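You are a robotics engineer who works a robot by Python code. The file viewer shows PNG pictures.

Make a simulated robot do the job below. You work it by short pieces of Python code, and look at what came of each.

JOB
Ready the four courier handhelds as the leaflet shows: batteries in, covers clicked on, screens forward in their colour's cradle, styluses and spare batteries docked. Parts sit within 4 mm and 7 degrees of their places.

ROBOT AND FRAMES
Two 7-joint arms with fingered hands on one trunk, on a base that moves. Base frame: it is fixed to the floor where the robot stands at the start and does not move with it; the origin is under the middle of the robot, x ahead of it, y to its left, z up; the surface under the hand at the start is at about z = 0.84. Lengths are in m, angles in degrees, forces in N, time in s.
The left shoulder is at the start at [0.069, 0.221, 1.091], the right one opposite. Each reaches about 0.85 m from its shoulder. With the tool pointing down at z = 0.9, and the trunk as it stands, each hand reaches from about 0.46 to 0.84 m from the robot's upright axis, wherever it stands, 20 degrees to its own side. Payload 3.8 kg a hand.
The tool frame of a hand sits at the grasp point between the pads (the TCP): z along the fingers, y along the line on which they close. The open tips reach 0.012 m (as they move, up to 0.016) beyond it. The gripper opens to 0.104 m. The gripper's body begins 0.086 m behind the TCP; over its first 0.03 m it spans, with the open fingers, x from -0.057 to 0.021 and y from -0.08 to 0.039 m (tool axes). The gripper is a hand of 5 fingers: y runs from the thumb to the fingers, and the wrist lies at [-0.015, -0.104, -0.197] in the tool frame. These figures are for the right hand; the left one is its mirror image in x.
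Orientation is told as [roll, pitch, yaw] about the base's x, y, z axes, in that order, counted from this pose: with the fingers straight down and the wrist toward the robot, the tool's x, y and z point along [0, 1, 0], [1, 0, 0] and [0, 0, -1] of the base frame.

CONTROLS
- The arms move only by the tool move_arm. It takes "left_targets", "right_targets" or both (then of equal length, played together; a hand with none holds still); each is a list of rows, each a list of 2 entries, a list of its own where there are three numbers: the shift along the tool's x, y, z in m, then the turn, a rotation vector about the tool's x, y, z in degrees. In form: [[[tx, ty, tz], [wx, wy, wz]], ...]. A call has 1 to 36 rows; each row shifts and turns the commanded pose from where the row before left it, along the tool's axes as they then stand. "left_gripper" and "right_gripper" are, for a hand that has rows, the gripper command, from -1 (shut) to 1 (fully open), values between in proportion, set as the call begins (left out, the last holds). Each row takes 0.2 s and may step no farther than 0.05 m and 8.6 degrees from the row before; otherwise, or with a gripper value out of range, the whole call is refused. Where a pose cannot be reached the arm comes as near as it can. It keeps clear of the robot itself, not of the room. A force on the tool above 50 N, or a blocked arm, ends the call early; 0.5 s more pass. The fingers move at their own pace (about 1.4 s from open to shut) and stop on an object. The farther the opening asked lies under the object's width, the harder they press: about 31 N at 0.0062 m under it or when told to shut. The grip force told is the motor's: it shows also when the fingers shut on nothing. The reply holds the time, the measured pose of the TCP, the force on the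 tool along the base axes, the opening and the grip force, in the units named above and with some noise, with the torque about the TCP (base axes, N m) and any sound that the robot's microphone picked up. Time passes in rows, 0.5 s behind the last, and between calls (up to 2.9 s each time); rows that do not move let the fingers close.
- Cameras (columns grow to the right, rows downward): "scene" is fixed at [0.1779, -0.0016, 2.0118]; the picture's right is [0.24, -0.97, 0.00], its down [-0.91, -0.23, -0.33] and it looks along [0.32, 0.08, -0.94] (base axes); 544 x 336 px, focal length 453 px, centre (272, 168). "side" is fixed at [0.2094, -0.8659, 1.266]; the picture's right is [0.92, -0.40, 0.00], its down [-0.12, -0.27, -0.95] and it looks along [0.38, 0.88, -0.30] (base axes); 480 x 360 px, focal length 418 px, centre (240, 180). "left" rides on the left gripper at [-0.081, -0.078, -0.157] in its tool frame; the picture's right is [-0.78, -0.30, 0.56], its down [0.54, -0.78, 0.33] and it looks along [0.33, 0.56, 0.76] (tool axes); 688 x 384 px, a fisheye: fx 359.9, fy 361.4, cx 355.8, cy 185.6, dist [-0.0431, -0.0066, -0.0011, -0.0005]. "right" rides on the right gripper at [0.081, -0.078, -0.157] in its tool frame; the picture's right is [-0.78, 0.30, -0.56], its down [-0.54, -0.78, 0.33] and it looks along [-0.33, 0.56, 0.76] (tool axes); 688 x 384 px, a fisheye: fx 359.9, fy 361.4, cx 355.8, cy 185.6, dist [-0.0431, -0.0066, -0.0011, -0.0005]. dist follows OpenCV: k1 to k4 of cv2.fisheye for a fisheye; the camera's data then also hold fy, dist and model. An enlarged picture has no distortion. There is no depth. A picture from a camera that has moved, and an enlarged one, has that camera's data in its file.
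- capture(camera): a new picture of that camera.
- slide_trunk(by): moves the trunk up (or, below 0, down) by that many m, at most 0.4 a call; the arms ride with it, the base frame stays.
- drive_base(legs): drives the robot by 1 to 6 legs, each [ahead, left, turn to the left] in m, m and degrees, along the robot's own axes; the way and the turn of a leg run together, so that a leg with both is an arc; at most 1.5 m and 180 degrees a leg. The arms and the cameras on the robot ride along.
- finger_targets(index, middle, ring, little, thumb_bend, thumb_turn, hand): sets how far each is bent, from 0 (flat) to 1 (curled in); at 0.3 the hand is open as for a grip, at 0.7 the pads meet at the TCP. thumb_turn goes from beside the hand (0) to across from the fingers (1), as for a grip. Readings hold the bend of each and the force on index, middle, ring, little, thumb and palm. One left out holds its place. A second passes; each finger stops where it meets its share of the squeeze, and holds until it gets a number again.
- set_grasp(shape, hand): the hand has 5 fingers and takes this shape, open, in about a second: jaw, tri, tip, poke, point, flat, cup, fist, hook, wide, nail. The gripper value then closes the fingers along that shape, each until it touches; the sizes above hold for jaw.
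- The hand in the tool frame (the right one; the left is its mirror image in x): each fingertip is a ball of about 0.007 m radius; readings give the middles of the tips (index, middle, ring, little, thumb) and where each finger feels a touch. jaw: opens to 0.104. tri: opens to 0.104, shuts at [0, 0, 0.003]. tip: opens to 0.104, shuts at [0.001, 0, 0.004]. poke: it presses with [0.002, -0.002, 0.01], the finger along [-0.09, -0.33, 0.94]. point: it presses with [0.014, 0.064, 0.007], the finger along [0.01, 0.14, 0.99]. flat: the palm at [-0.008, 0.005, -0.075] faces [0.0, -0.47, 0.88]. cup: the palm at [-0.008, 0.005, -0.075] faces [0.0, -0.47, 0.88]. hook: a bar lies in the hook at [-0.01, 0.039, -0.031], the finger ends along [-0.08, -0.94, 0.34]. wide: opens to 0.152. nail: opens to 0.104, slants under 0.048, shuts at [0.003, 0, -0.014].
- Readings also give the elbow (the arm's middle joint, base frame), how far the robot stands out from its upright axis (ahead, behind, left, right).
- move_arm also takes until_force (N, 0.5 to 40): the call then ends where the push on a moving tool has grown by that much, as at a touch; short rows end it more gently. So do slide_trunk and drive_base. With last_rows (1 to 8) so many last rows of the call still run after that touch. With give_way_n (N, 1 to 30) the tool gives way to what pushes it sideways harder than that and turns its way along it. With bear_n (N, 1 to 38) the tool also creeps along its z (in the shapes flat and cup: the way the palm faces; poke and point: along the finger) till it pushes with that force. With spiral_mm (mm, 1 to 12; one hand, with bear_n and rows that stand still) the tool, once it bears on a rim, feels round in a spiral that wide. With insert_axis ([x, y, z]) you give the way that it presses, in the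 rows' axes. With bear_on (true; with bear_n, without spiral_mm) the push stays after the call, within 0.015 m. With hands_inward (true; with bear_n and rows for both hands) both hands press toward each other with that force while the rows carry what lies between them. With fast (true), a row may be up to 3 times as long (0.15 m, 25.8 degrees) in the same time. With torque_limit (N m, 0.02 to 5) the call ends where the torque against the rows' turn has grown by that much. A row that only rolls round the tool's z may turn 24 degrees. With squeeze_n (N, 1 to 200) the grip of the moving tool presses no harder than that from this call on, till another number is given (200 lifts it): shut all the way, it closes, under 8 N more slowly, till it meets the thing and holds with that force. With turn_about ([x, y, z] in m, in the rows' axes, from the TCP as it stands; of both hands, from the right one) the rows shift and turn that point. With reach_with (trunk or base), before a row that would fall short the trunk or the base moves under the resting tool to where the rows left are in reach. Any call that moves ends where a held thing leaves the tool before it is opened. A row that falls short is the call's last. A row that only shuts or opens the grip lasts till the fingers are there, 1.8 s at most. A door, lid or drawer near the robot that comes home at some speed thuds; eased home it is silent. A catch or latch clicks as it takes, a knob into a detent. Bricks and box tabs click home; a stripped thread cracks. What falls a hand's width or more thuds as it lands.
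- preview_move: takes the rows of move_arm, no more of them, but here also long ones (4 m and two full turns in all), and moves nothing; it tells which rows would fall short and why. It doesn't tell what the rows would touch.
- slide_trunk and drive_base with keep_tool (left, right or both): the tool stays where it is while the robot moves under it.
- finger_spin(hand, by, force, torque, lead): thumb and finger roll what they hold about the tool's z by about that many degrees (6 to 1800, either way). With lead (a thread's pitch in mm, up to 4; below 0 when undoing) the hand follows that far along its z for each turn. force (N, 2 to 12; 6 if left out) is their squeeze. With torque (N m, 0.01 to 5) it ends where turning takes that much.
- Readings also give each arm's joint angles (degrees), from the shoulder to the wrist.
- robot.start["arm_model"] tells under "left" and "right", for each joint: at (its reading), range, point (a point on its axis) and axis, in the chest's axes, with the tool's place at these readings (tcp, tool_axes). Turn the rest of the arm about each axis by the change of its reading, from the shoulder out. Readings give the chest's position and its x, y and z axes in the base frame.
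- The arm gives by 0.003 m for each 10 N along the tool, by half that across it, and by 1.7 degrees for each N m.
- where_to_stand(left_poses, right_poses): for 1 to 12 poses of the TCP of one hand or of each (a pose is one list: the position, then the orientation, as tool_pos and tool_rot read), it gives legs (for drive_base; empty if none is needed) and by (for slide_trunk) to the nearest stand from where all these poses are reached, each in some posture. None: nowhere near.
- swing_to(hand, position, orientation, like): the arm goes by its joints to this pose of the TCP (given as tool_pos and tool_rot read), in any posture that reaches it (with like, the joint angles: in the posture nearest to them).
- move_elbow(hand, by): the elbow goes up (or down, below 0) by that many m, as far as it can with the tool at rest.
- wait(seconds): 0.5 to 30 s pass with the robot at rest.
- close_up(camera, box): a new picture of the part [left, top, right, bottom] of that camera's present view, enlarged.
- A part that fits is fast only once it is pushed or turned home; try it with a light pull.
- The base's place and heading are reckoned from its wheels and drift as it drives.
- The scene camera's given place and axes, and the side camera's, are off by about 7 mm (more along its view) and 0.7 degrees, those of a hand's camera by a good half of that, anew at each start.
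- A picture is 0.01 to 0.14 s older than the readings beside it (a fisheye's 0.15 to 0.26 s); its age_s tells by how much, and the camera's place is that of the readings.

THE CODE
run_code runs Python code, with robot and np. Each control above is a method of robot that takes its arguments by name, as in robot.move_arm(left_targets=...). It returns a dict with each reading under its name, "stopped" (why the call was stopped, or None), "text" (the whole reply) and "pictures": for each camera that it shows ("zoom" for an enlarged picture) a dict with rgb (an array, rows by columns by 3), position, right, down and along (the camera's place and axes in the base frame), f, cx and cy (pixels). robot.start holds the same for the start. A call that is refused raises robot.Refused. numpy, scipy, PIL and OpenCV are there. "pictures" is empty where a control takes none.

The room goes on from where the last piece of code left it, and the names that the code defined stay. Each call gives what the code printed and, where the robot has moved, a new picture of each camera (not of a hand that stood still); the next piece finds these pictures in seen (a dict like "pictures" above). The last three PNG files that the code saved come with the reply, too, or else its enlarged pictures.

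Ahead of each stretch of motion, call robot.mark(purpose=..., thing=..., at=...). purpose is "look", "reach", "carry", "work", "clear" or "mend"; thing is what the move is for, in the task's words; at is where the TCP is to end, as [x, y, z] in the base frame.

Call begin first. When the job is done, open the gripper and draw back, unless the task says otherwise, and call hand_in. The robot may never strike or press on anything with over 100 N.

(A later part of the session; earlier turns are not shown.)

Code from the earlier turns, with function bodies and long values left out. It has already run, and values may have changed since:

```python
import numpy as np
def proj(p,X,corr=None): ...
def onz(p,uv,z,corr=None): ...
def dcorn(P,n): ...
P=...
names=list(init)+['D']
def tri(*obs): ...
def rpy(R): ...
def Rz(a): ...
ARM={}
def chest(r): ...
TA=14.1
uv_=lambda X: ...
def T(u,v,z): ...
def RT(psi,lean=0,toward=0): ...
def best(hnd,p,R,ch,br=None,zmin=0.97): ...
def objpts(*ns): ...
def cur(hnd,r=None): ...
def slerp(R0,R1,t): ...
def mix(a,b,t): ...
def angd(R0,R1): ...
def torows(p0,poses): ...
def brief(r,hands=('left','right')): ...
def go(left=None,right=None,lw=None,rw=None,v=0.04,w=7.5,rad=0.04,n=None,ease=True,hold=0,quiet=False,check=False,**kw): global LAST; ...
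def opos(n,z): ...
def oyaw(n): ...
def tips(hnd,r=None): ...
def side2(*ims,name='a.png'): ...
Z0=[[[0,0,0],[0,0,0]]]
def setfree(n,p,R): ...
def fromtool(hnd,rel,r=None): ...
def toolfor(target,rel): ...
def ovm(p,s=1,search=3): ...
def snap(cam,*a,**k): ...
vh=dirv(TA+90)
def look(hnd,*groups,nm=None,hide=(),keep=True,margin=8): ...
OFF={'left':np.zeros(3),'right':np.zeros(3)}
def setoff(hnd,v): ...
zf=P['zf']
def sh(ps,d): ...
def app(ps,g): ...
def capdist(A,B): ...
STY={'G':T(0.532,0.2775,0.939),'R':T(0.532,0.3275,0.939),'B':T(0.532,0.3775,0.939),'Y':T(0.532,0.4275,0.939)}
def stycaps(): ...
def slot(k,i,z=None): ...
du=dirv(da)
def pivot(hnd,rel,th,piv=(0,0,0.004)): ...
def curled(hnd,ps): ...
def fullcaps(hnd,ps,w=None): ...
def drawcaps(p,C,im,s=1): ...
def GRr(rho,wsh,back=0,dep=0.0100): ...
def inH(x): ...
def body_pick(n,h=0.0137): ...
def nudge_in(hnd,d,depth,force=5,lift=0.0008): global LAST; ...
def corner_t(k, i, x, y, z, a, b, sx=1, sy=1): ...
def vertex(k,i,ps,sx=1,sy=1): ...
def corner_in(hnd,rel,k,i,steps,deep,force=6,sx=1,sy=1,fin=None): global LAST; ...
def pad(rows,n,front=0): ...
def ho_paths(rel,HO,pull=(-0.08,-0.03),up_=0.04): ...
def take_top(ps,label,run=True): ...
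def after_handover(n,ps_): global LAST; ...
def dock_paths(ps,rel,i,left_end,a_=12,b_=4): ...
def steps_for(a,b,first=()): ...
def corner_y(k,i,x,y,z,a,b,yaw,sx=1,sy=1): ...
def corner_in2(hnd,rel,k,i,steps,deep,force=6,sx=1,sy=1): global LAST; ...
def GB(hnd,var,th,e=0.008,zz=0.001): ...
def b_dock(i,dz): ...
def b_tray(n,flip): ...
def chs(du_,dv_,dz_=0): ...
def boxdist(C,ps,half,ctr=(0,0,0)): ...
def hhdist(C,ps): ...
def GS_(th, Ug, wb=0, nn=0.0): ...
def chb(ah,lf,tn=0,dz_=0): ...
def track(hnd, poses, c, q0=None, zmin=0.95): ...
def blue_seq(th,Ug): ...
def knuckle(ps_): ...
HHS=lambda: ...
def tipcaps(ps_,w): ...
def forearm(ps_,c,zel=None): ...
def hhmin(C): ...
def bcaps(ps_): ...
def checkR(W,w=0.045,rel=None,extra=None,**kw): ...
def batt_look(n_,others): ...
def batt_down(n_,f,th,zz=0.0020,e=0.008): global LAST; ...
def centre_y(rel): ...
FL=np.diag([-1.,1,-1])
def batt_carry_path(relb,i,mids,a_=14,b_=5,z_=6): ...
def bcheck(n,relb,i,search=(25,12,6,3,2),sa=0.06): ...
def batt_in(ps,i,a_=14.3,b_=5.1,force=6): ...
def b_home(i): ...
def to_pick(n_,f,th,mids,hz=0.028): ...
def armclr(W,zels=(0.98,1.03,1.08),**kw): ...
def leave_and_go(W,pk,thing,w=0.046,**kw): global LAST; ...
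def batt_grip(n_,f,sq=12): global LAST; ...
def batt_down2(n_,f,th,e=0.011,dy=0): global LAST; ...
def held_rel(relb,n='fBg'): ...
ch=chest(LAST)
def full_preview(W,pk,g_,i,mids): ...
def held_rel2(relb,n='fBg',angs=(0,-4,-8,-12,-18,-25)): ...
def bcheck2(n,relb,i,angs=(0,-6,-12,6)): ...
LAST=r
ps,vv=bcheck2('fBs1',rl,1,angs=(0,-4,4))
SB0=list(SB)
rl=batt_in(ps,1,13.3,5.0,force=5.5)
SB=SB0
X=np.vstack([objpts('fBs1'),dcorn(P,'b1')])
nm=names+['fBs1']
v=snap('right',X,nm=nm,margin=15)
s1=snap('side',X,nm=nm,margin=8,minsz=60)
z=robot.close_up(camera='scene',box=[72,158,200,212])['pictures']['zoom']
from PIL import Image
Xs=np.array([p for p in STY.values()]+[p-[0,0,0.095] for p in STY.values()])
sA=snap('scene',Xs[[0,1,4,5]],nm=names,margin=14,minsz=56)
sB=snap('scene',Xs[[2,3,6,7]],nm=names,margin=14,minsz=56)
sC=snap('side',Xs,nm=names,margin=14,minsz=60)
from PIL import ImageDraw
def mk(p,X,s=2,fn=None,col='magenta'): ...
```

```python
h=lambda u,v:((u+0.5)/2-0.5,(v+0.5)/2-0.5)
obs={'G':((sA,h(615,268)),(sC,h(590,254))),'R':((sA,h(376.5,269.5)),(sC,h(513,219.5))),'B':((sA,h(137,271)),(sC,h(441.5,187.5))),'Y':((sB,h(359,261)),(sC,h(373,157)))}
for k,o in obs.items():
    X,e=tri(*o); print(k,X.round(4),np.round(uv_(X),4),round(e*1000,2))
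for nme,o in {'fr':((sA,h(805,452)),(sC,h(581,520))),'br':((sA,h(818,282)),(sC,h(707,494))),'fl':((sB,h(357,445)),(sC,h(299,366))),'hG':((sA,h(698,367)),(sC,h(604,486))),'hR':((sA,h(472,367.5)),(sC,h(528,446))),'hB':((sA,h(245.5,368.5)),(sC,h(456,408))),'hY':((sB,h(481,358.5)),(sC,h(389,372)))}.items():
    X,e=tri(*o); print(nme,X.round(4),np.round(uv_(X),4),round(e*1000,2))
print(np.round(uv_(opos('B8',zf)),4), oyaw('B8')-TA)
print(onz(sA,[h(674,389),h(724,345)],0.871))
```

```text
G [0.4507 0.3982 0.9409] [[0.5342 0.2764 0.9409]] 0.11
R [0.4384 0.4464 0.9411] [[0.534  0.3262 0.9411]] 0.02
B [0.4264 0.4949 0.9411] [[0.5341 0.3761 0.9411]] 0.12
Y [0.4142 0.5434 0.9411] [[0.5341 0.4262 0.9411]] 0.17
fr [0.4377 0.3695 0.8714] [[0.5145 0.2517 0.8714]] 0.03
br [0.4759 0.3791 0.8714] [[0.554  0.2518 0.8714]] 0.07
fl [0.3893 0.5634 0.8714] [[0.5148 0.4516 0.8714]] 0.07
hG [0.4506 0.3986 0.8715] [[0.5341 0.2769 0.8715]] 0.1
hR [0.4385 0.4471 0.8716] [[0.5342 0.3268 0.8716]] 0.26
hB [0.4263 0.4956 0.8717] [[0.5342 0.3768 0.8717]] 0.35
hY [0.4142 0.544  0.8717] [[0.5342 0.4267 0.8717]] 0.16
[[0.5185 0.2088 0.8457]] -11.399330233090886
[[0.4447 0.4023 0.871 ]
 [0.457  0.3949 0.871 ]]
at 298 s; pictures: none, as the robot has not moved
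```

```python
STY={k:T(0.5341,v_,0.9411) for k,v_ in zip('GRBY',(0.2765,0.3264,0.3763,0.4263))}
def blockd(C):
    lo=np.array([0.5145,0.2517,0.84]); hi=np.array([0.554,0.4517,0.8715]); out=[]
    for a,b,r in C:
        Pn=np.array([a+(b-a)*s for s in np.linspace(0,1,15)])@Rz(TA)
        out.append(np.linalg.norm(np.maximum(0,np.maximum(lo-Pn,Pn-hi)),axis=1).min()-r)
    return np.array(out)
for th in (30,36,42):
  for w in (0.041,0.045):
    for e in (0.011,0.009):
        pk=app(b_tray('B8',1),GB('right','A',th,e=e,zz=0.0)); C=tipcaps(pk,w); d=blockd(C)
        print(th,w,e,(d[:5]*1000).round(1),round(d.min()*1000,1),round(1000*capdist(C,stycaps()),1))
print(rpy(pk[1]), pk[0])
```

```text
30 0.041 0.011 [ 3.5 -1.1  8.3 24.5 25. ] -1.1 19.7
30 0.041 0.009 [ 3.9 -0.7  8.9 25.6 26.1] -0.7 21.4
30 0.045 0.011 [ 1.6 -2.6  8.3 24.5 25. ] -2.6 19.2
30 0.045 0.009 [ 1.9 -2.2  8.9 25.6 26.1] -2.2 20.9
36 0.041 0.011 [ 3.9 -1.1  8.  25.3 25.8] -1.1 22.8
36 0.041 0.009 [ 4.3 -0.6  9.  26.6 27.1] -0.6 24.5
36 0.045 0.011 [ 1.9 -2.6  8.1 25.3 25.8] -2.6 22.3
36 0.045 0.009 [ 2.3 -2.1  9.  26.6 27.1] -2.1 24.1
42 0.041 0.011 [ 4.2 -1.   8.2 26.4 26.9] -1.0 25.7
42 0.041 0.009 [ 4.6 -0.1  9.5 27.7 28.2] -0.1 27.0
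42 0.045 0.011 [ 2.2 -2.4  8.3 26.4 26.9] -2.4 24.4
42 0.045 0.009 [ 2.6 -1.5  9.6 27.7 28.2] -1.5 25.7
[42.      0.     92.7007] [0.4733 0.3298 0.8552]
at 298 s; pictures: none, as the robot has not moved
```

```python
def pk8(th,yaw,dy,e=0.011):
    bp=b_tray('B8',1); g=GB('right','A',th,e=e,zz=0.0); pk=app(bp,g); c=pk[0]+pk[1]@[0,0,0.0038]; Q=Rz(yaw); R=Q@pk[1]
    return c-R@[0,0,0.0038]+dy*R[:,1],R
for th in (33,38):
  for yaw in (0,-4,-7):
    for w,dy in ((0.042,-0.0012),(0.044,-0.002)):
        pk=pk8(th,yaw,dy); C=tipcaps(pk,w); d=blockd(C)
        rel=(pk[1].T@(b_tray('B8',1)[0]-pk[0]),pk[1].T@Rz(yaw)@b_tray('B8',1)[1]@FL)
        m0=forearm(pk,ch,1.07); m1=forearm(toolfor(corner_t('b',0,3,3,7,14,5,sx=-1),rel),ch,1.07); m2=forearm(toolfor(b_home(0),rel),ch,1.07)
        print(th,yaw,w,dy,(d[:3]*1000).round(1),[None if m is None else round(m[1]) for m in (m0,m1,m2)], rpy(toolfor(b_home(0),rel)[1]).round(0))
```

```text
33 0 0.042 -0.0012 [ 4.4 -0.4  8.1] [27, 27, 20] [-57.   0. 101.]
33 0 0.044 -0.002 [ 4.2 -0.4  8.1] [27, 27, 20] [-57.   0. 101.]
33 -4 0.042 -0.0012 [5.4 0.8 9.5] [28, 27, 19] [-57.   0. 101.]
33 -4 0.044 -0.002 [5.2 0.7 9.5] [28, 27, 20] [-57.   0. 101.]
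33 -7 0.042 -0.0012 [ 6.3  2.  10.9] [29, 27, 19] [-57.   0. 101.]
33 -7 0.044 -0.002 [ 6.1  1.9 10.9] [29, 27, 19] [-57.   0. 101.]
38 0 0.042 -0.0012 [ 4.7 -0.5  8. ] [20, 29, 21] [-52.   0. 101.]
38 0 0.044 -0.002 [ 4.5 -0.5  8. ] [20, 30, 21] [-52.   0. 101.]
38 -4 0.042 -0.0012 [ 5.8  1.2 10. ] [20, 29, 21] [-52.   0. 101.]
38 -4 0.044 -0.002 [ 5.6  1.2 10. ] [20, 29, 21] [-52.   0. 101.]
38 -7 0.042 -0.0012 [ 6.7  2.7 11.7] [20, 29, 21] [-52.   0. 101.]
38 -7 0.044 -0.002 [ 6.5  2.7 11.7] [20, 29, 21] [-52.   0. 101.]
at 298 s; pictures: none, as the robot has not moved
```

```python
pk=pk8(35,-6,-0.0012); c0=cur('right')
hvr=sh(pk,np.array([0,0,0.03])-np.array([0.002,0.0025,-0.0025]))
print(np.round(uv_(c0[0]),3),np.round(uv_(pk[0]),3))
mids=[(0.50,-0.19,0.965,0.15),(0.52,-0.08,0.975,0.45),(0.535,0.08,0.96,0.8)]
W=[sh(c0,[0,0,0.035]-0.008*du)]+[(T(u_,v_,zz),slerp(c0[1],pk[1],s)) for u_,v_,zz,s in mids]+[sh(hvr,np.array([0,0,0.02])-0.012*vh),hvr]
ok=checkR(W,w=0.042,rad=0.035)
```

```text
[[ 0.508 -0.217  0.896]] [[0.537 0.204 0.856]]
hand-hh [48, 52, 57, 58, 55, 51, 46, 47, 56, 69, 92, 101, 102, 106, 120, 132, 136]
arm-hh [176, 182, 187, 185, 179, 170, 162, 153, 141, 129, 118, 107, 94, 87, 84, 87, 86]
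margin [20, 25, 30, 30, 30, 31, 33, 35, 37, 36, 37, 35, 37, 37, 33, 29, 30]
sty [429, 429, 419, 403, 379, 352, 324, 295, 262, 227, 193, 159, 122, 87, 53, 35, 30]
reach [401, 395, 388, 388, 388, 392, 399, 409, 419, 431, 446, 463, 478, 492, 507, 517, 518]
16 every row is in reach
at 298 s; pictures: scene, side
```

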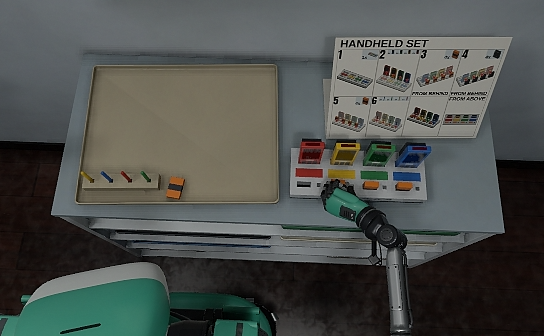

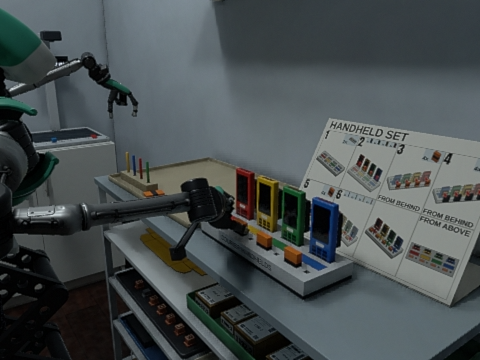

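```python
r=leave_and_go(W,pk,'last spare battery',w=0.043)
vr=batt_look('B8',[]); ovm(vr[0]).save('a.png')
s1=snap('side',objpts('fBs1'),nm=names,margin=10,minsz=60); ovm(s1,2).save('b.png')
print(np.round(uv_(opos('B8',zf)),4),oyaw('B8')-TA)
```

```text
t 303.8 stopped: None
  right [0.4689, 0.3258, 0.8874] [35.5, 0.2, 86.7] F [-0.4, 0.8, 0.2] T [-0.02, 0.01, -0.02] w 0.0424 g 0.1 ff [0.1, 0.1, 0.0, 0.1, 0.1, 0.0] q [100, 32, -94, 79, 137, -68, -28]
  >> right joints allow a turn about the tool's z of: [170.0, -60.0]
[0.3907, -0.0471, 1.0728]
it 3 n 140 median px 0.231 inl 0.85
('right', 303.8) [-0.9522  0.5797  0.8571] [-0.0386 -0.1939 -0.0857]
right offset mm [-1.5 -0.5 -1.1] deg [-0.06  0.1   0.18]
[[0.5185 0.2088 0.8457]] -11.399330233090886
at 304 s; pictures: scene, right, side, a.png, b.png
```

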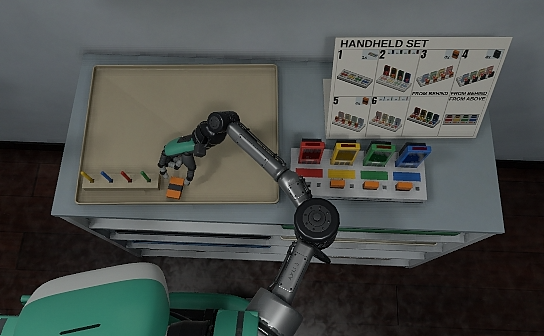

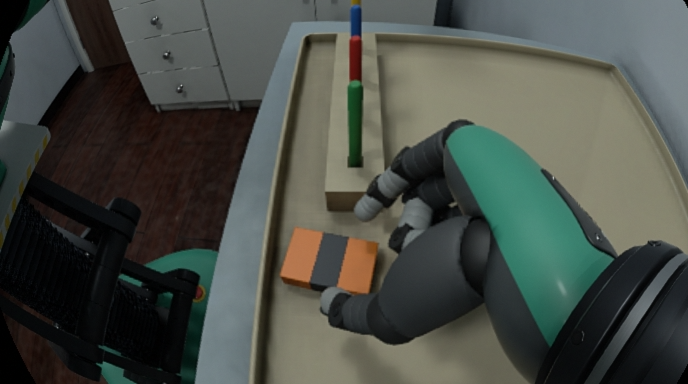

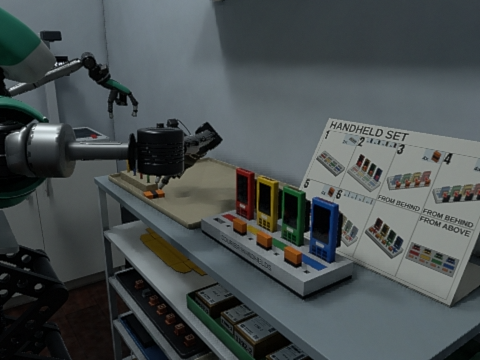

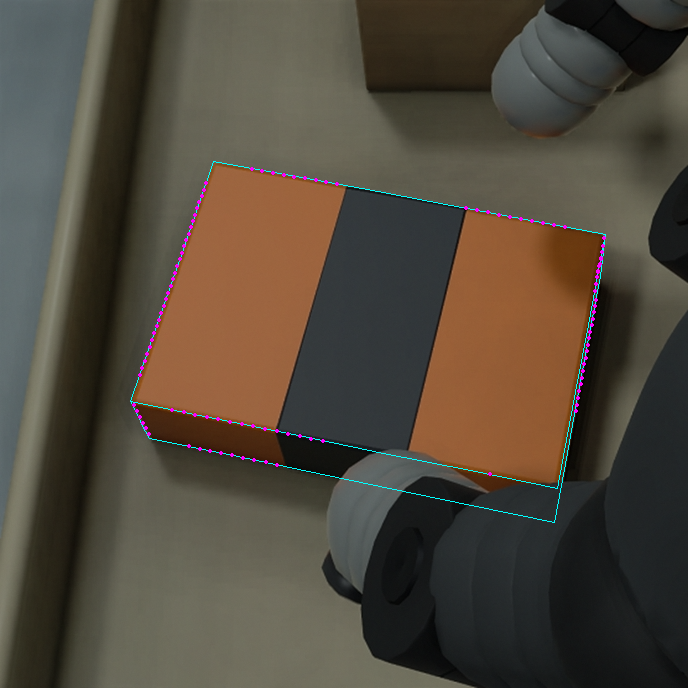

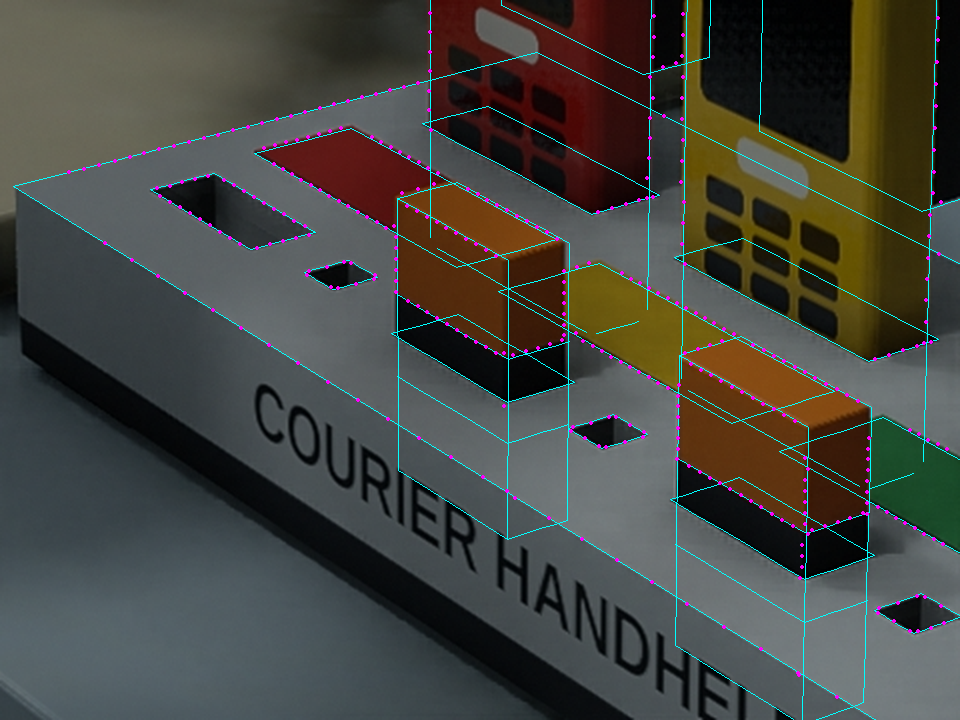

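```python
bp=b_tray('B8',1); ft=np.array(LAST['right_fingertips'])[[0,4]]
pk=pk8(35,-6,-0.0008); Yp=((pk[0]+ft@pk[1].T-bp[0])@bp[1]*1000); print(ft,Yp.round(1))
def down_to(pk):
    global LAST
    t=sh(pk,-OFF['right']); a=cur('right'); h0=a[0][2]-t[0][2]
    poses=[sh(mix(a,t,0.6),[0,0,0.6*h0-0.005]),sh(t,[0,0,h0-0.010])]; z=h0-0.010
    while z>-0.0035: z-=(min(0.005,z-0.0035) if z>0.0045 else 0.0012); poses.append(sh(t,[0,0,z]))
    r=robot.move_arm(right_targets=torows(a,poses),until_force=2.5); LAST=r; brief(r,['right']); print(r.get('right_touch'))
if 25<abs(Yp[0,1]) and 25<abs(Yp[1,1]):
    down_to(pk)
    vr=look('right',('B8',),keep=False,margin=30); setoff('right',vr[0])
    X=tips('right')[[0,4]]+OFF['right']; Y=((X-bp[0])@bp[1]*1000); print(Y.round(1)); ovm(vr[0]).save('b.png')
```

```text
[[ 0.0004  0.0282  0.0036]
 [ 0.0005 -0.0303  0.003 ]] [[-19.4 -27.3   0.4]
 [-13.5  30.9   0.9]]
t 306.8 stopped: stopped in row 12 (right hand): the force on the tool changed by as much as was asked; the commanded pose now lies on the row's line, as far along as the tool got
  right [0.4722, 0.3283, 0.8557] [35.0, 0.2, 86.6] F [-0.1, 0.1, 1.2] T [0.0, -0.03, 0.0] w 0.043 g 0.1 ff [0.3, 0.0, 0.0, 0.1, 0.8, 0.0] q [98, 31, -96, 77, 137, -66, -32]
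  >> right joints allow a turn about the tool's z of: [170.0, -60.0] / stopped in row 12 (right hand): the force on the tool changed by as much as was asked; the commanded pose now lies on the row's line, as far along as the tool got
[[-0.005, 0.0304, 0.0105], None, None, None, [-0.0053, -0.0318, 0.0121]]
it 3 n 201 median px 0.201 inl 0.88
('right', 306.8) [-1.892   0.5674  0.769 ] [ 0.1091  0.0348 -0.1773]
right offset mm [-1.7 -0.1 -0.8] deg [ 0.14 -0.1   0.13]
[[-19.1 -26.8  -0.3]
 [-12.9  30.6   0.8]]
at 307 s; pictures: scene, right, side, b.png
```

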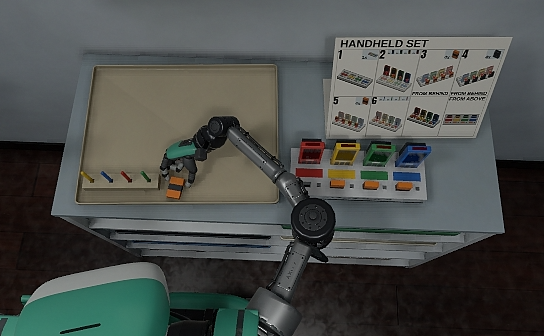

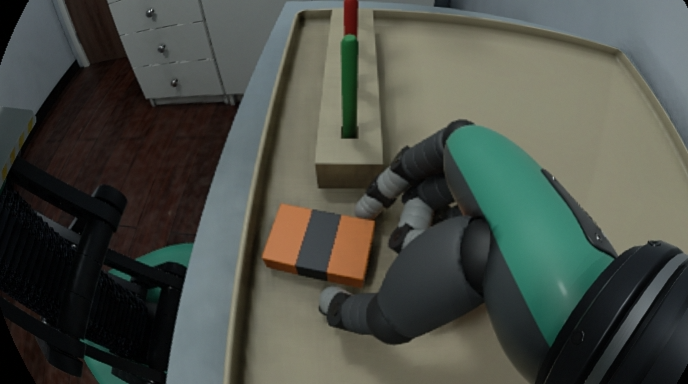

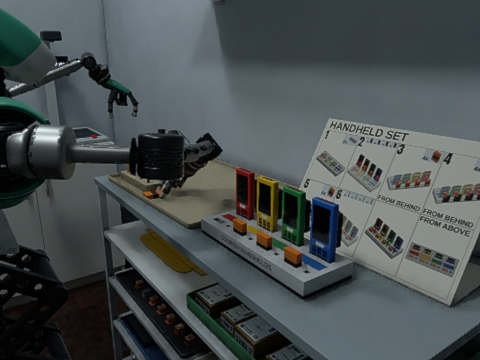

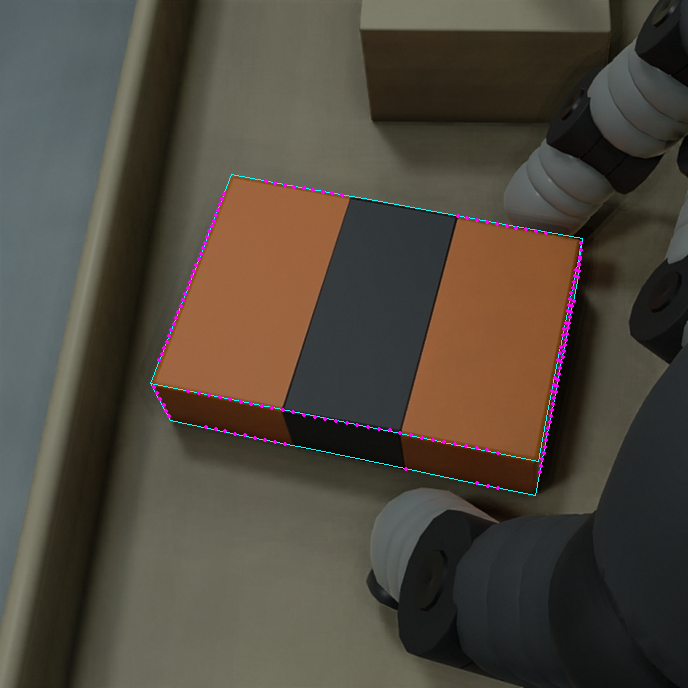

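```python
relb=batt_grip('B8',1,sq=12); print(relb[0], rpy(fromtool('right',relb)[1]))
```

```text
t 307.5 stopped: None
  right [0.4723, 0.3286, 0.8561] [35.0, 0.2, 86.6] F [0.2, -0.1, 1.8] T [0.02, -0.02, 0.0] w 0.0301 g 5.8 ff [2.7, 0.0, 0.0, 0.0, 2.3, 0.0] q [98, 31, -96, 77, 137, -66, -32]
  >> right joints allow a turn about the tool's z of: [170.0, -60.0]
t 308.4 stopped: None
  right [0.4722, 0.3283, 0.8557] [35.0, 0.2, 86.6] F [-0.3, 1.0, 2.9] T [-0.01, 0.02, 0.04] w 0.0324 g 5.3 ff [5.6, 0.0, 0.0, 0.0, 5.9, 0.0] q [98, 31, -96, 77, 137, -66, -32]
  >> right joints allow a turn about the tool's z of: [170.0, -60.0]
[[-0.001, 0.0183, 0.0051], None, None, None, [0.0012, -0.02, 0.0052]] [[0.0002, 0.0215, 0.0043], [-0.0075, -0.0042, -0.0545], [-0.0255, -0.0062, -0.0622], [-0.036, -0.008, -0.0676], [0.0007, -0.0251, 0.0028]]
it 4 n 165 median px 0.424 inl 0.75
tips on battery [[-17.9 -22.3   1.5]
 [-14.9  24.2   2.8]]
[ 0.0132 -0.002   0.0141] [ -2.655   -0.3368 -89.226 ]
at 308 s; pictures: scene, right, side, a.png
```

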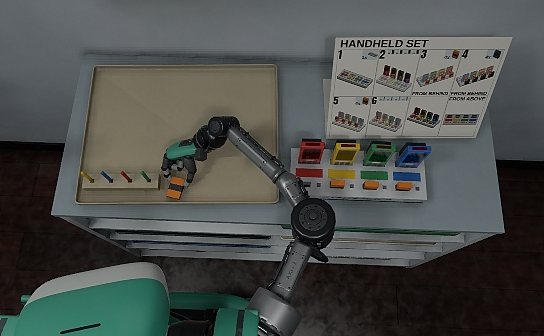

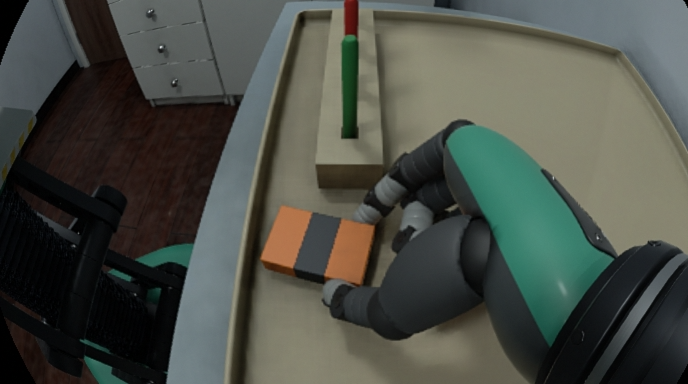

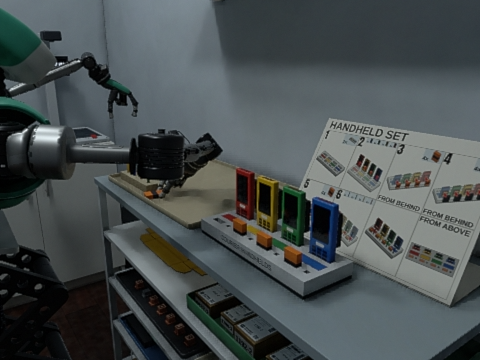

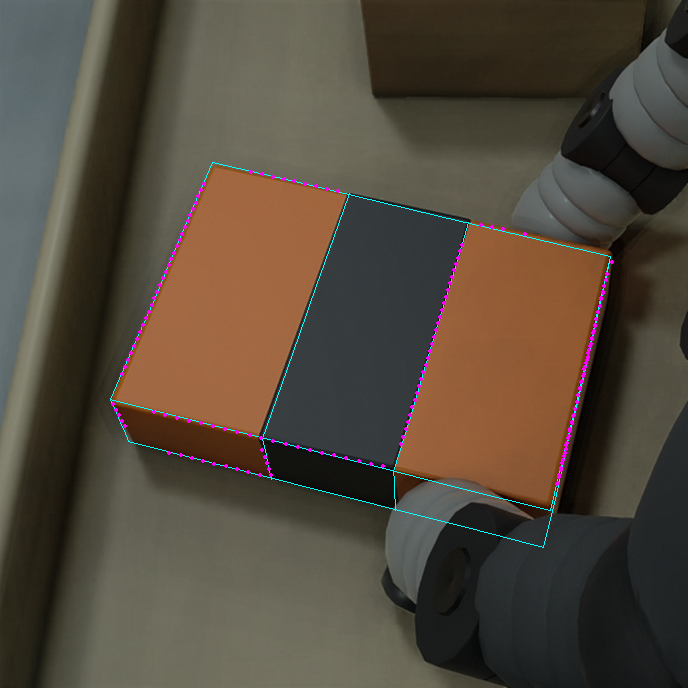

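```python
tgt=toolfor(b_home(0),relb)
robot.mark(purpose='carry',thing='last spare battery to the red slot',at=tgt[0].tolist())
c0=cur('right'); r=robot.move_arm(right_targets=torows(c0,[sh(c0,[0,0,0.003]),sh(c0,np.array([0,0,0.010])-0.001*vh),sh(c0,np.array([0,0,0.018])-0.004*vh)])+Z0*2); LAST=r; brief(r,['right']); print(r.get('right_touch'))
relb=held_rel2(relb)
```

```text
t 309.7 stopped: None
  right [0.4739, 0.324, 0.8752] [35.0, 0.2, 86.6] F [-0.6, 0.1, 0.3] T [0.02, -0.03, -0.04] w 0.0324 g 5.7 ff [4.5, 0.1, 0.0, 0.1, 4.7, 0.0] q [99, 32, -95, 78, 137, -68, -30]
  >> right joints allow a turn about the tool's z of: [170.0, -60.0]
[[-0.0016, 0.0169, 0.003], None, None, None, [0.0008, -0.0189, 0.0029]]
0 172 rot [ 0.1 -8.6  1.3] tips [[-18.3, -23.3, -1.2], [-14.9, 23.5, -0.6]]
-4 186 rot [-1.4 -8.7  0.3] tips [[-18.3, -23.3, -1.8], [-15.0, 23.5, 0.3]]
-8 185 rot [-1.4 -8.7  0.3] tips [[-18.3, -23.3, -1.8], [-15.0, 23.5, 0.3]]
-12 175 rot [ -1.8 -10.3   0.1] tips [[-18.2, -23.3, -2.8], [-15.0, 23.5, -0.3]]
-18 164 rot [-0.3 -8.9  0.6] tips [[-18.5, -23.0, -1.4], [-14.8, 23.8, -0.2]]
-25 38 rot [ -0.1 -22.6   0.4] tips [[-20.1, -21.8, 1.0], [-16.6, 25.0, 2.4]]
at 310 s; pictures: scene, right, side, a.png
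```

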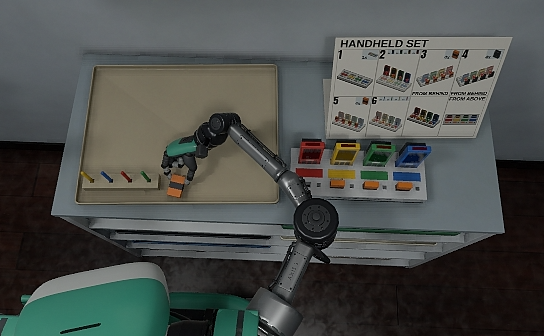

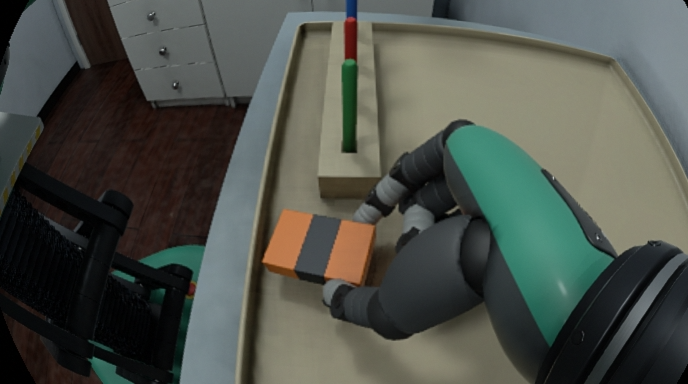

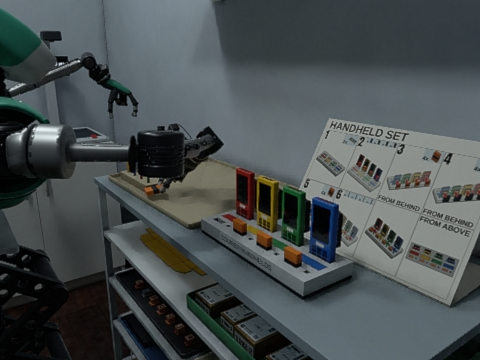

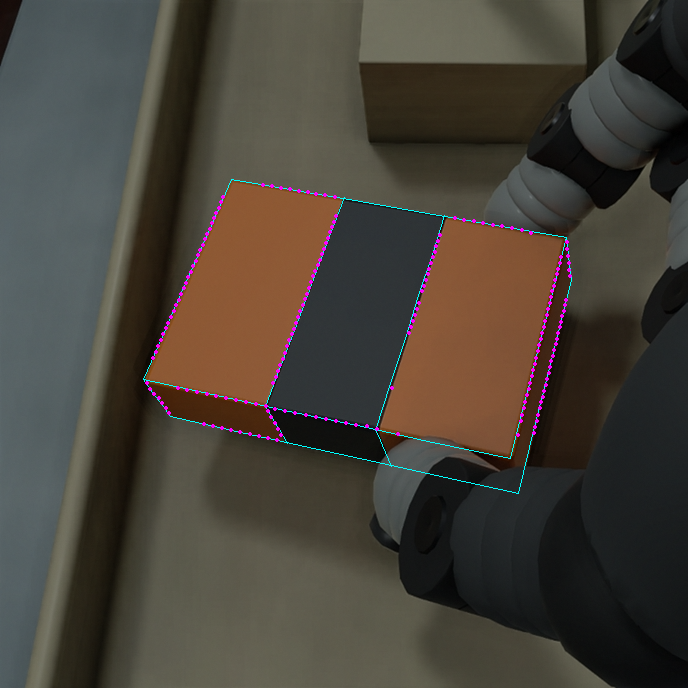

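```python
c0=cur('right'); hv=sh(toolfor(corner_t('b',0,3,3,6,13.5,5,sx=-1),relb),-np.array([0.003,0,-0.001]))
print(rpy(hv[1]).round(1),np.round(uv_(hv[0]),3),rpy(toolfor(b_home(0),relb)[1]).round(1))
mids=[(0.535,0.10,0.945,0.3),(0.53,-0.02,0.965,0.65),(0.52,-0.10,0.965,0.92)]
W=[sh(c0,np.array([0,0,0.03])-0.02*vh)]+[(T(u_,v_,zz),slerp(c0[1],hv[1],s)) for u_,v_,zz,s in mids]+[sh(hv,[0,0,0.018]),hv]
ok=checkR(W,w=0.032,rel=relb,rad=0.035,v=0.03)
for x in (hv,toolfor(b_home(0),relb)): print(forearm(x,ch,1.07)[1:], 1000*hhmin(tipcaps(x,0.032)))
```

```text
[-35.2  -7.8  98.9] [[ 0.522 -0.134  0.937]] [-48.9  -3.1 100.8]
hand-hh [131, 126, 114, 104, 98, 95, 95, 94, 76, 63, 55, 47, 46, 43, 41]
arm-hh [82, 81, 79, 85, 94, 102, 110, 115, 124, 134, 144, 152, 155, 150, 145]
margin [30, 29, 33, 39, 40, 43, 41, 38, 35, 32, 30, 29, 29, 30, 30]
sty [33, 39, 56, 80, 107, 136, 164, 193, 223, 252, 280, 309, 337, 352, 351]
reach [519, 517, 506, 486, 466, 448, 433, 420, 409, 398, 389, 383, 384, 389, 389]
14 every row is in reach
(np.float64(30.545691996705216), array([ 0.1498, -0.259 ,  1.0788])) 39.09577646247994
(np.float64(22.585848774345294), array([ 0.1138, -0.2617,  1.0738])) 47.97779512970116
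at 310 s; pictures: scene, side
```

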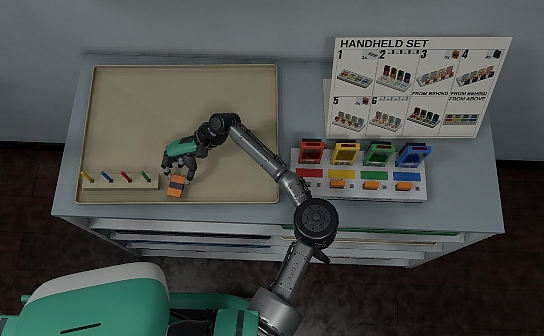

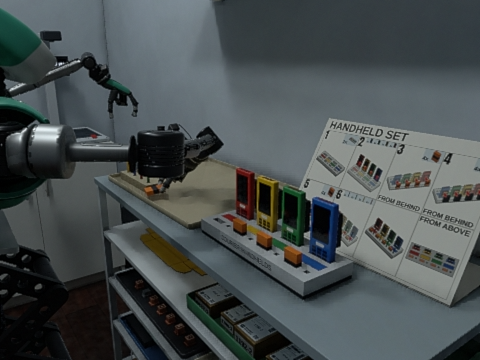

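```python
r=go(right=W,v=0.03,rad=0.035,hold=4); print(r.get('right_touch'))
ps,vv=bcheck2('fBs0',relb,0)
```

```text
t 313.4 stopped: None
  right [0.5374, -0.0029, 0.9347] [-35.1, -7.8, 99.2] F [-0.3, -0.1, -1.2] T [-0.01, 0.02, -0.01] w 0.0319 g 5.0 ff [4.3, 0.0, 0.0, 0.1, 4.2, 0.0] q [100, 99, -86, 114, 134, -51, -99]
  >> right joints allow a turn about the tool's z of: [50.0, -130.0]
[[-0.0001, 0.017, 0.0043], None, None, None, [0.0003, -0.0196, 0.0033]]
right offset mm [ 4.8  0.2 -1.7] deg [-0.06  0.4  -0.06]
0 189 vertex x,y,z [3.31 3.   2.7 ] a,b,yaw [15.7   4.18  1.19]
-6 190 vertex x,y,z [3.31 3.   2.7 ] a,b,yaw [15.68  4.18  1.19]
-12 191 vertex x,y,z [4.26 2.62 3.02] a,b,yaw [15.98  3.67 -0.68]
6 191 vertex x,y,z [4.23 2.65 3.  ] a,b,yaw [16.    3.74 -0.46]
at 313 s; pictures: scene, right, side, a.png, b.png
```

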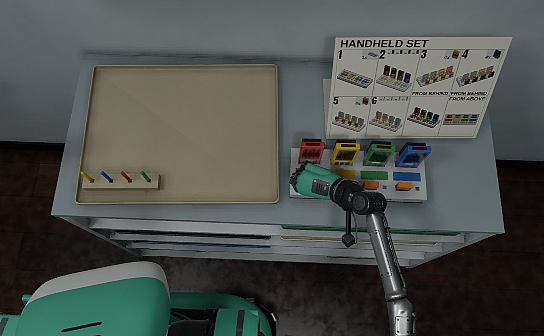

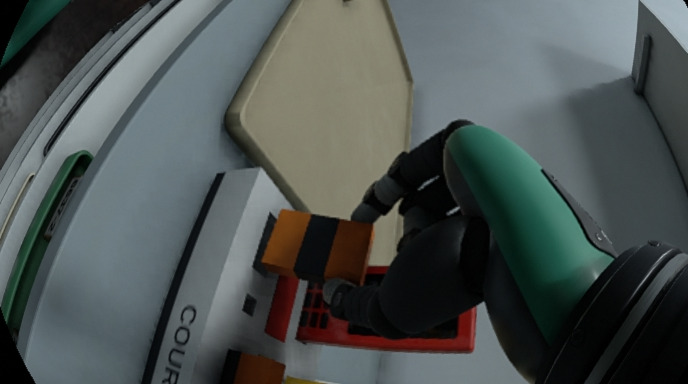

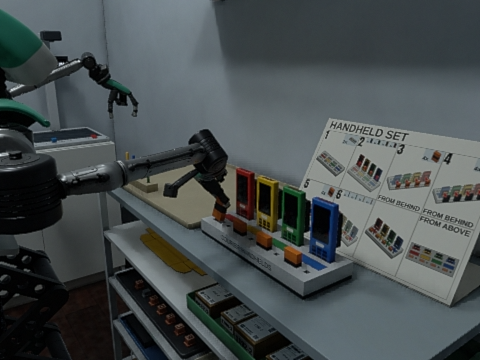

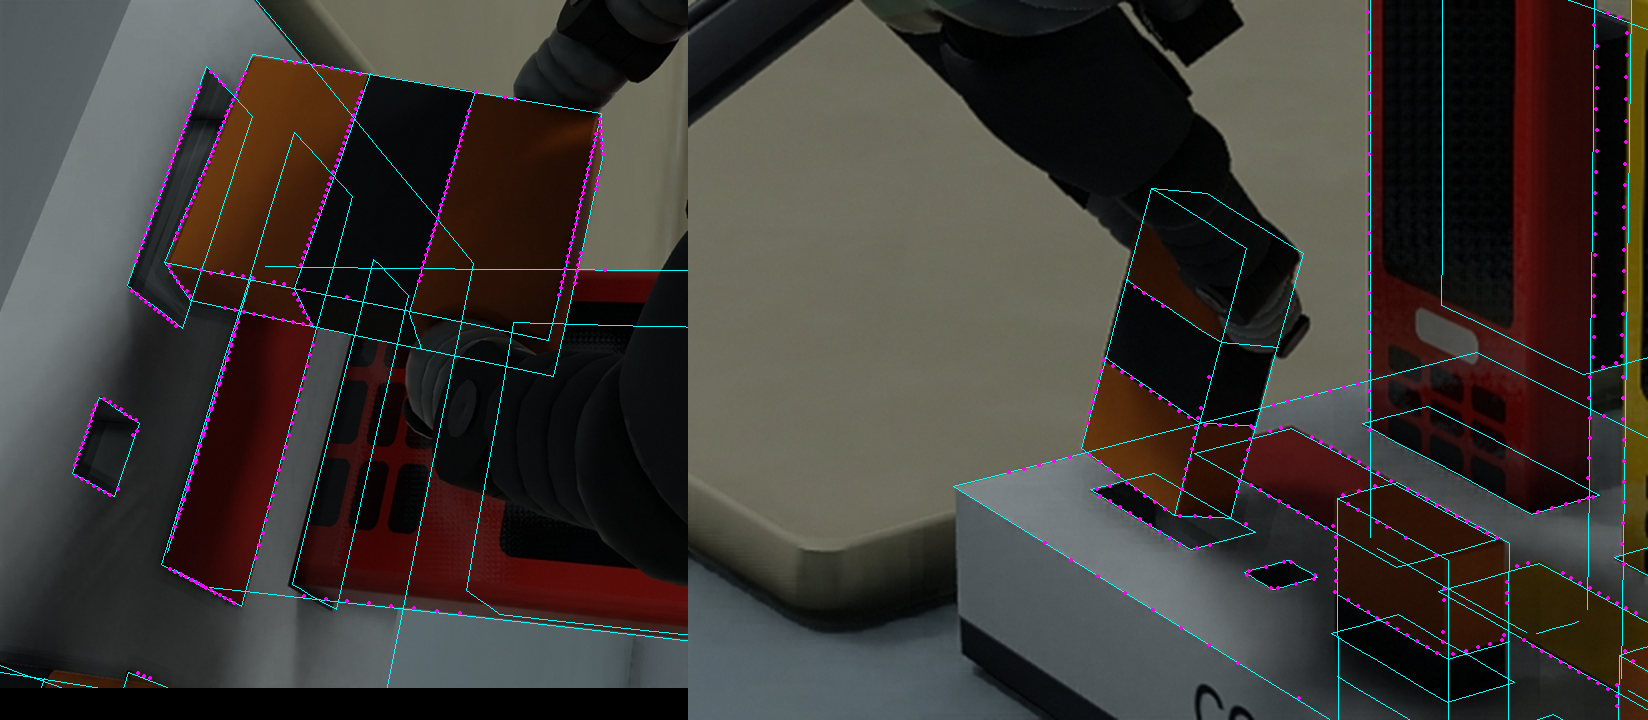

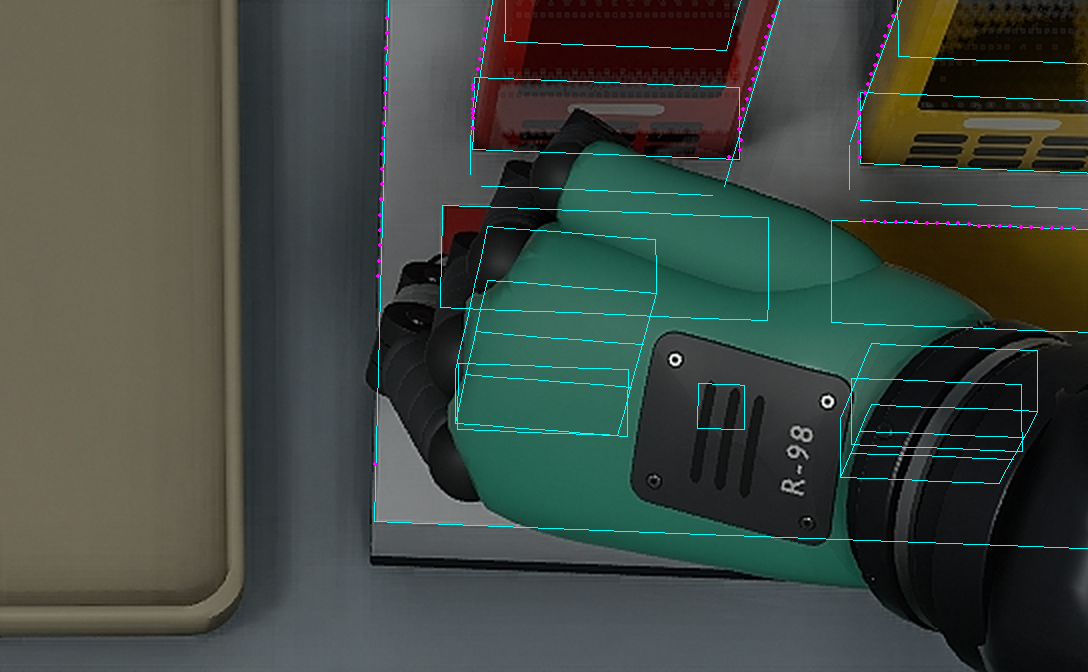

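```python
ps=corner_y('b',0,3.8,2.8,2.85,15.8,3.95,0.2,-1,1); vertex('b',0,ps,-1)
SB=[(2.6,2.3,1.6,1)]+SB0[1:]
rl=batt_in(ps,0,15.0,5.0,force=5.5); SB=SB0
setfree('fBs0',*fromtool('right',rl)); X=np.vstack([objpts('fBs0'),dcorn(P,'b0')]); nm=names+['fBs0']
v=snap('right',X,nm=nm,margin=15); s1=snap('side',X,nm=nm,margin=8,minsz=60); side2(ovm(v),ovm(s1,2))
```

```text
vertex x,y,z [3.8  2.8  2.85] a,b,yaw [15.8   3.9  -0.35]
t 317.4 stopped: stopped in row 17 (right hand): the force on the tool changed by as much as was asked; the commanded pose now lies on the row's line, as far along as the tool got
  right [0.5272, -0.0042, 0.9007] [-51.3, -4.6, 101.0] F [1.1, 0.7, 1.8] T [-0.05, -0.03, 0.01] w 0.0321 g 8.8 ff [7.2, 0.0, 0.0, 0.0, 7.6, 0.0] q [103, 108, -100, 123, 138, -34, -123]
  >> right joints allow a turn about the tool's z of: [80.0, -150.0] / stopped in row 17 (right hand): the force on the tool changed by as much as was asked; the commanded pose now lies on the row's line, as far along as the tool got
vertex x,y,z [  0.33   0.51 -27.81] a,b,yaw [-0.24  0.39 -0.25]
[[-0.0008, 0.0169, 0.0031], None, None, None, [0.0004, -0.0192, 0.0025]] [0.1051, -0.2628, 1.0775]
at 317 s; pictures: scene, right, side, a.png
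```

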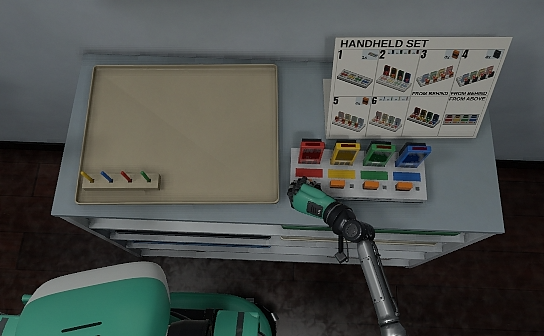

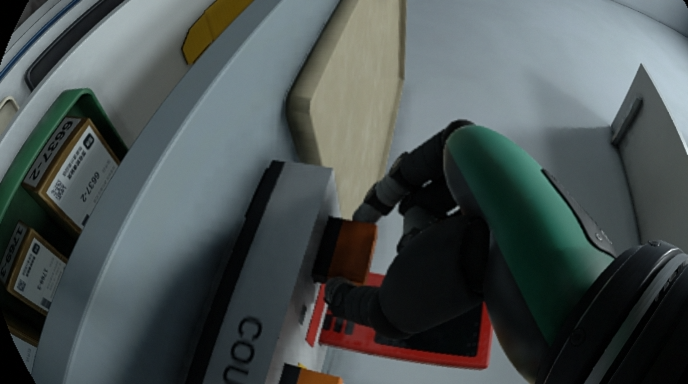

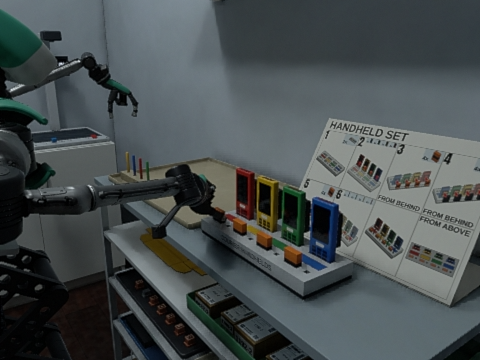

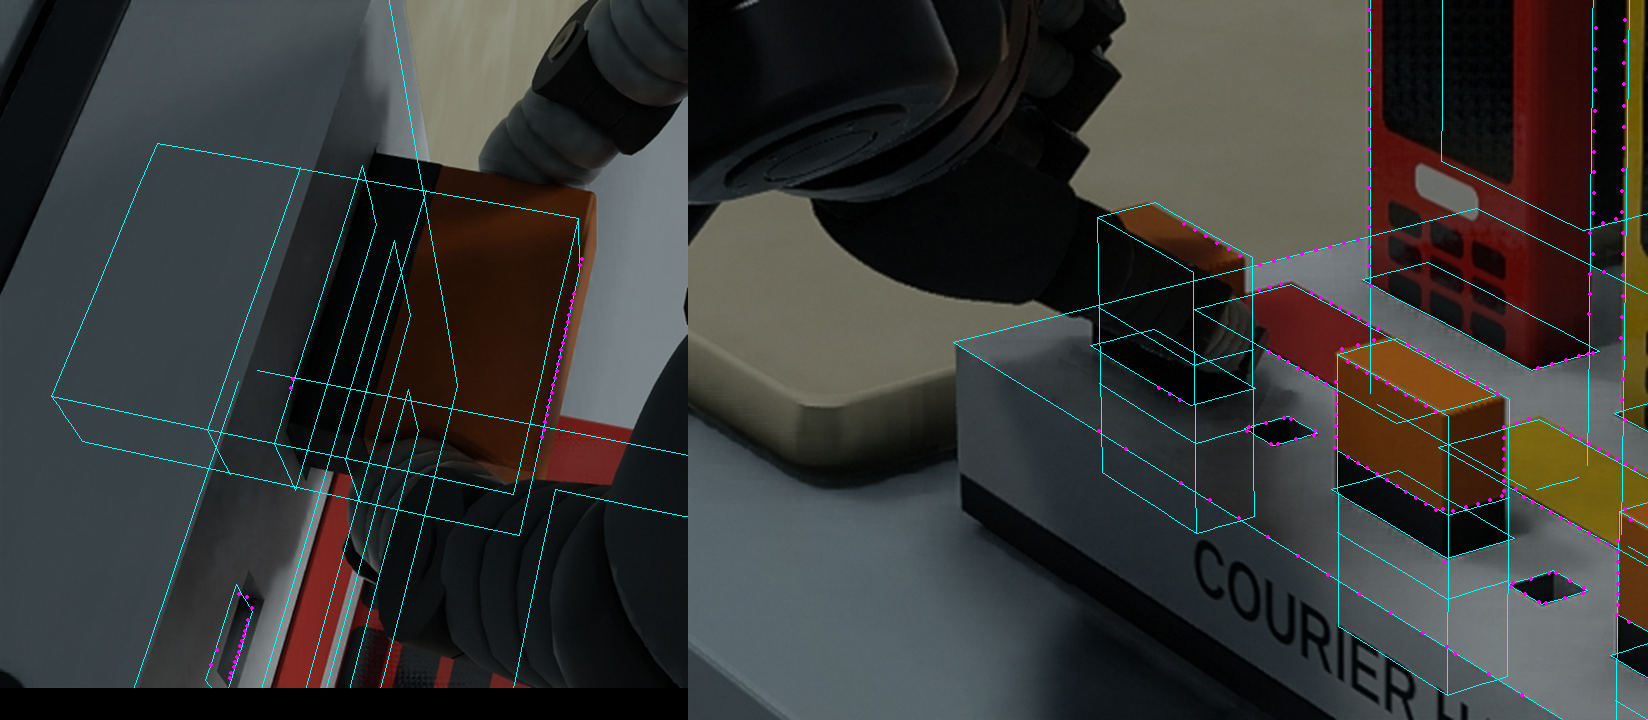

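```python
setfree('fBs0',*b_home(0)); names.append('fBs0')
print(LAST['left_fingertips'],LAST['left_opening'] if 'left_opening' in LAST else [k for k in LAST if 'left' in k])
print(ARM['right']['rng'].T)
ch=chest(LAST)
for nme,p in [(k,STY[k]-[0,0,0.011]) for k in 'GY']+[('s%d'%i,slot('s',i)+[0,0,0.056]) for i in (0,1,2,3)]:
    out=[]
    for psi in range(-90,91,15):
        R=RT(psi); f=forearm((p,R),ch,1.07); m,Q=best('right',p,R,ch,br=-1,zmin=0.97)
        out.append('%d:%d/%d'%(psi,m,1000*hhmin(fullcaps('right',(p,R),0.02))))
    print(nme,' '.join(out))
```

```text
[[-0.0069, 0.0436, 0.0038], [0.0089, 0.0454, 0.004], [0.0254, -0.0068, -0.055], [0.0359, -0.0087, -0.0614], [-0.0001, -0.0451, 0.0035]] ['left_tool_pos', 'left_tool_rot', 'left_contact_force', 'left_wrist_torque', 'left_width', 'left_grasp_force', 'left_shape', 'left_bend', 'left_finger forces', 'left_fingertips', 'left_joint angles', 'left_elbow', 'trunk travel left (down, up)']
[[ -66.  -23. -147.    2. -164. -115. -172.]
 [ 170.  147.  147.  144.  164.  115.  172.]]
G -90:6/331 -75:10/329 -60:14/332 -45:19/339 -30:25/339 -15:31/338 0:35/339 15:32/340 30:32/319 45:34/296 60:38/278 75:43/266 90:48/263
Y -90:-99/480 -75:-99/479 -60:-23/482 -45:-10/488 -30:-2/488 -15:3/487 0:9/488 15:14/482 30:19/456 45:22/433 60:24/416 75:23/406 90:21/404
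s0 -90:11/35 -75:14/27 -60:21/20 -45:19/10 -30:18/1 -15:19/1 0:22/-4 15:27/-4 30:33/-2 45:40/3 60:39/1 75:32/2 90:26/7
s1 -90:21/35 -75:30/27 -60:28/20 -45:26/10 -30:27/1 -15:29/1 0:34/-4 15:40/-4 30:47/-2 45:42/3 60:31/1 75:25/2 90:18/7
s2 -90:29/35 -75:35/27 -60:38/20 -45:38/10 -30:40/1 -15:44/1 0:48/-4 15:50/-4 30:43/-2 45:33/3 60:25/1 75:16/2 90:7/7
s3 -90:35/37 -75:40/33 -60:45/26 -45:49/18 -30:50/11 -15:51/6 0:52/-4 15:44/-4 30:34/-2 45:23/3 60:-99/1 75:-99/2 90:-99/7
at 317 s; pictures: none, as the robot has not moved
```

```python
RX=np.array([-0.001,0.0015,0.004])   # where the rod's axis passes between the pads (tool frame)
def s_pick(k,psi,e=0.014):
    R=RT(psi); return STY[k]-[0,0,e]-R@RX,R
SL=0.095
def s_dock(i,psi,tipz,e=0.014):
    R=RT(psi); return slot('s',i)+[0,0,tipz+SL-e]-R@RX,R
def seq(Ws,n=4):
    out=[]
    for a,b in zip(Ws[:-1],Ws[1:]):
        m=max(1,int(np.ceil(max(np.linalg.norm(a[0]-b[0])/0.04,angd(a[1],b[1])/8))))
        out+=[mix(a,b,s) for s in np.arange(m)/m]
    return out+[Ws[-1]]
c0=cur('right'); q0=np.array(LAST['right_joint angles'])
for psi in (15,30,45):
    pk=s_pick('G',psi); hvr=sh(pk,[0,0,0.035])
    W=[sh(c0,[0,0,0.035]-0.008*du),(T(0.53,-0.05,0.975),slerp(c0[1],pk[1],0.3)),(T(0.55,0.12,0.99),slerp(c0[1],pk[1],0.7)),sh(hvr,[0,0,0.012]-0.02*vh),hvr]
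    W2=[pk,sh(pk,[0,0,0.045]),(T(0.55,0.12,0.99),RT(psi*0.6-10)),(T(0.55,-0.03,0.995),RT(-20)),(T(0.485,-0.2,0.995),RT(-45)),sh(s_dock(2,-60,0.02),-0.02*du),s_dock(2,-60,0.004),s_dock(2,-60,-0.028)]
    m,path=track('right',seq([c0]+W+W2),ch,q0); print(psi,round(m,1))
    if psi==30: print(path[::2].round().astype(int))
```

```text
15 3.8
30 6.8
[[ 107  108 -104  123  136  -35 -122]
 [  97  107  -85  129  126  -34  -95]
 [  59   98  -40  132  103  -35  -49]
 [  59   74  -31  133   77  -59  -15]
 [  74   55  -43  129   66  -76    5]
 [  80   40  -50  123   60  -86   22]
 [  83   26  -55  117   55  -94   37]
 [  83   16  -58  111   51  -95   44]
 [  82   17  -59  111   50  -94   44]
 [  84   21  -56  114   53  -98   47]
 [  83   32  -52  119   55 -101   51]
 [  82   43  -49  122   56 -103   56]
 [  81   53  -46  123   56 -105   62]
 [  78   63  -42  125   57 -106   66]
 [  68   74  -31  126   59 -105   68]
 [  52   90  -18  126   66  -98   72]
 [  46  100  -20  118   69  -87   72]
 [  35  107  -17  107   73  -78   71]
 [  25  102  -12  105   66  -76   75]]
45 9.5
at 317 s; pictures: none, as the robot has not moved
```

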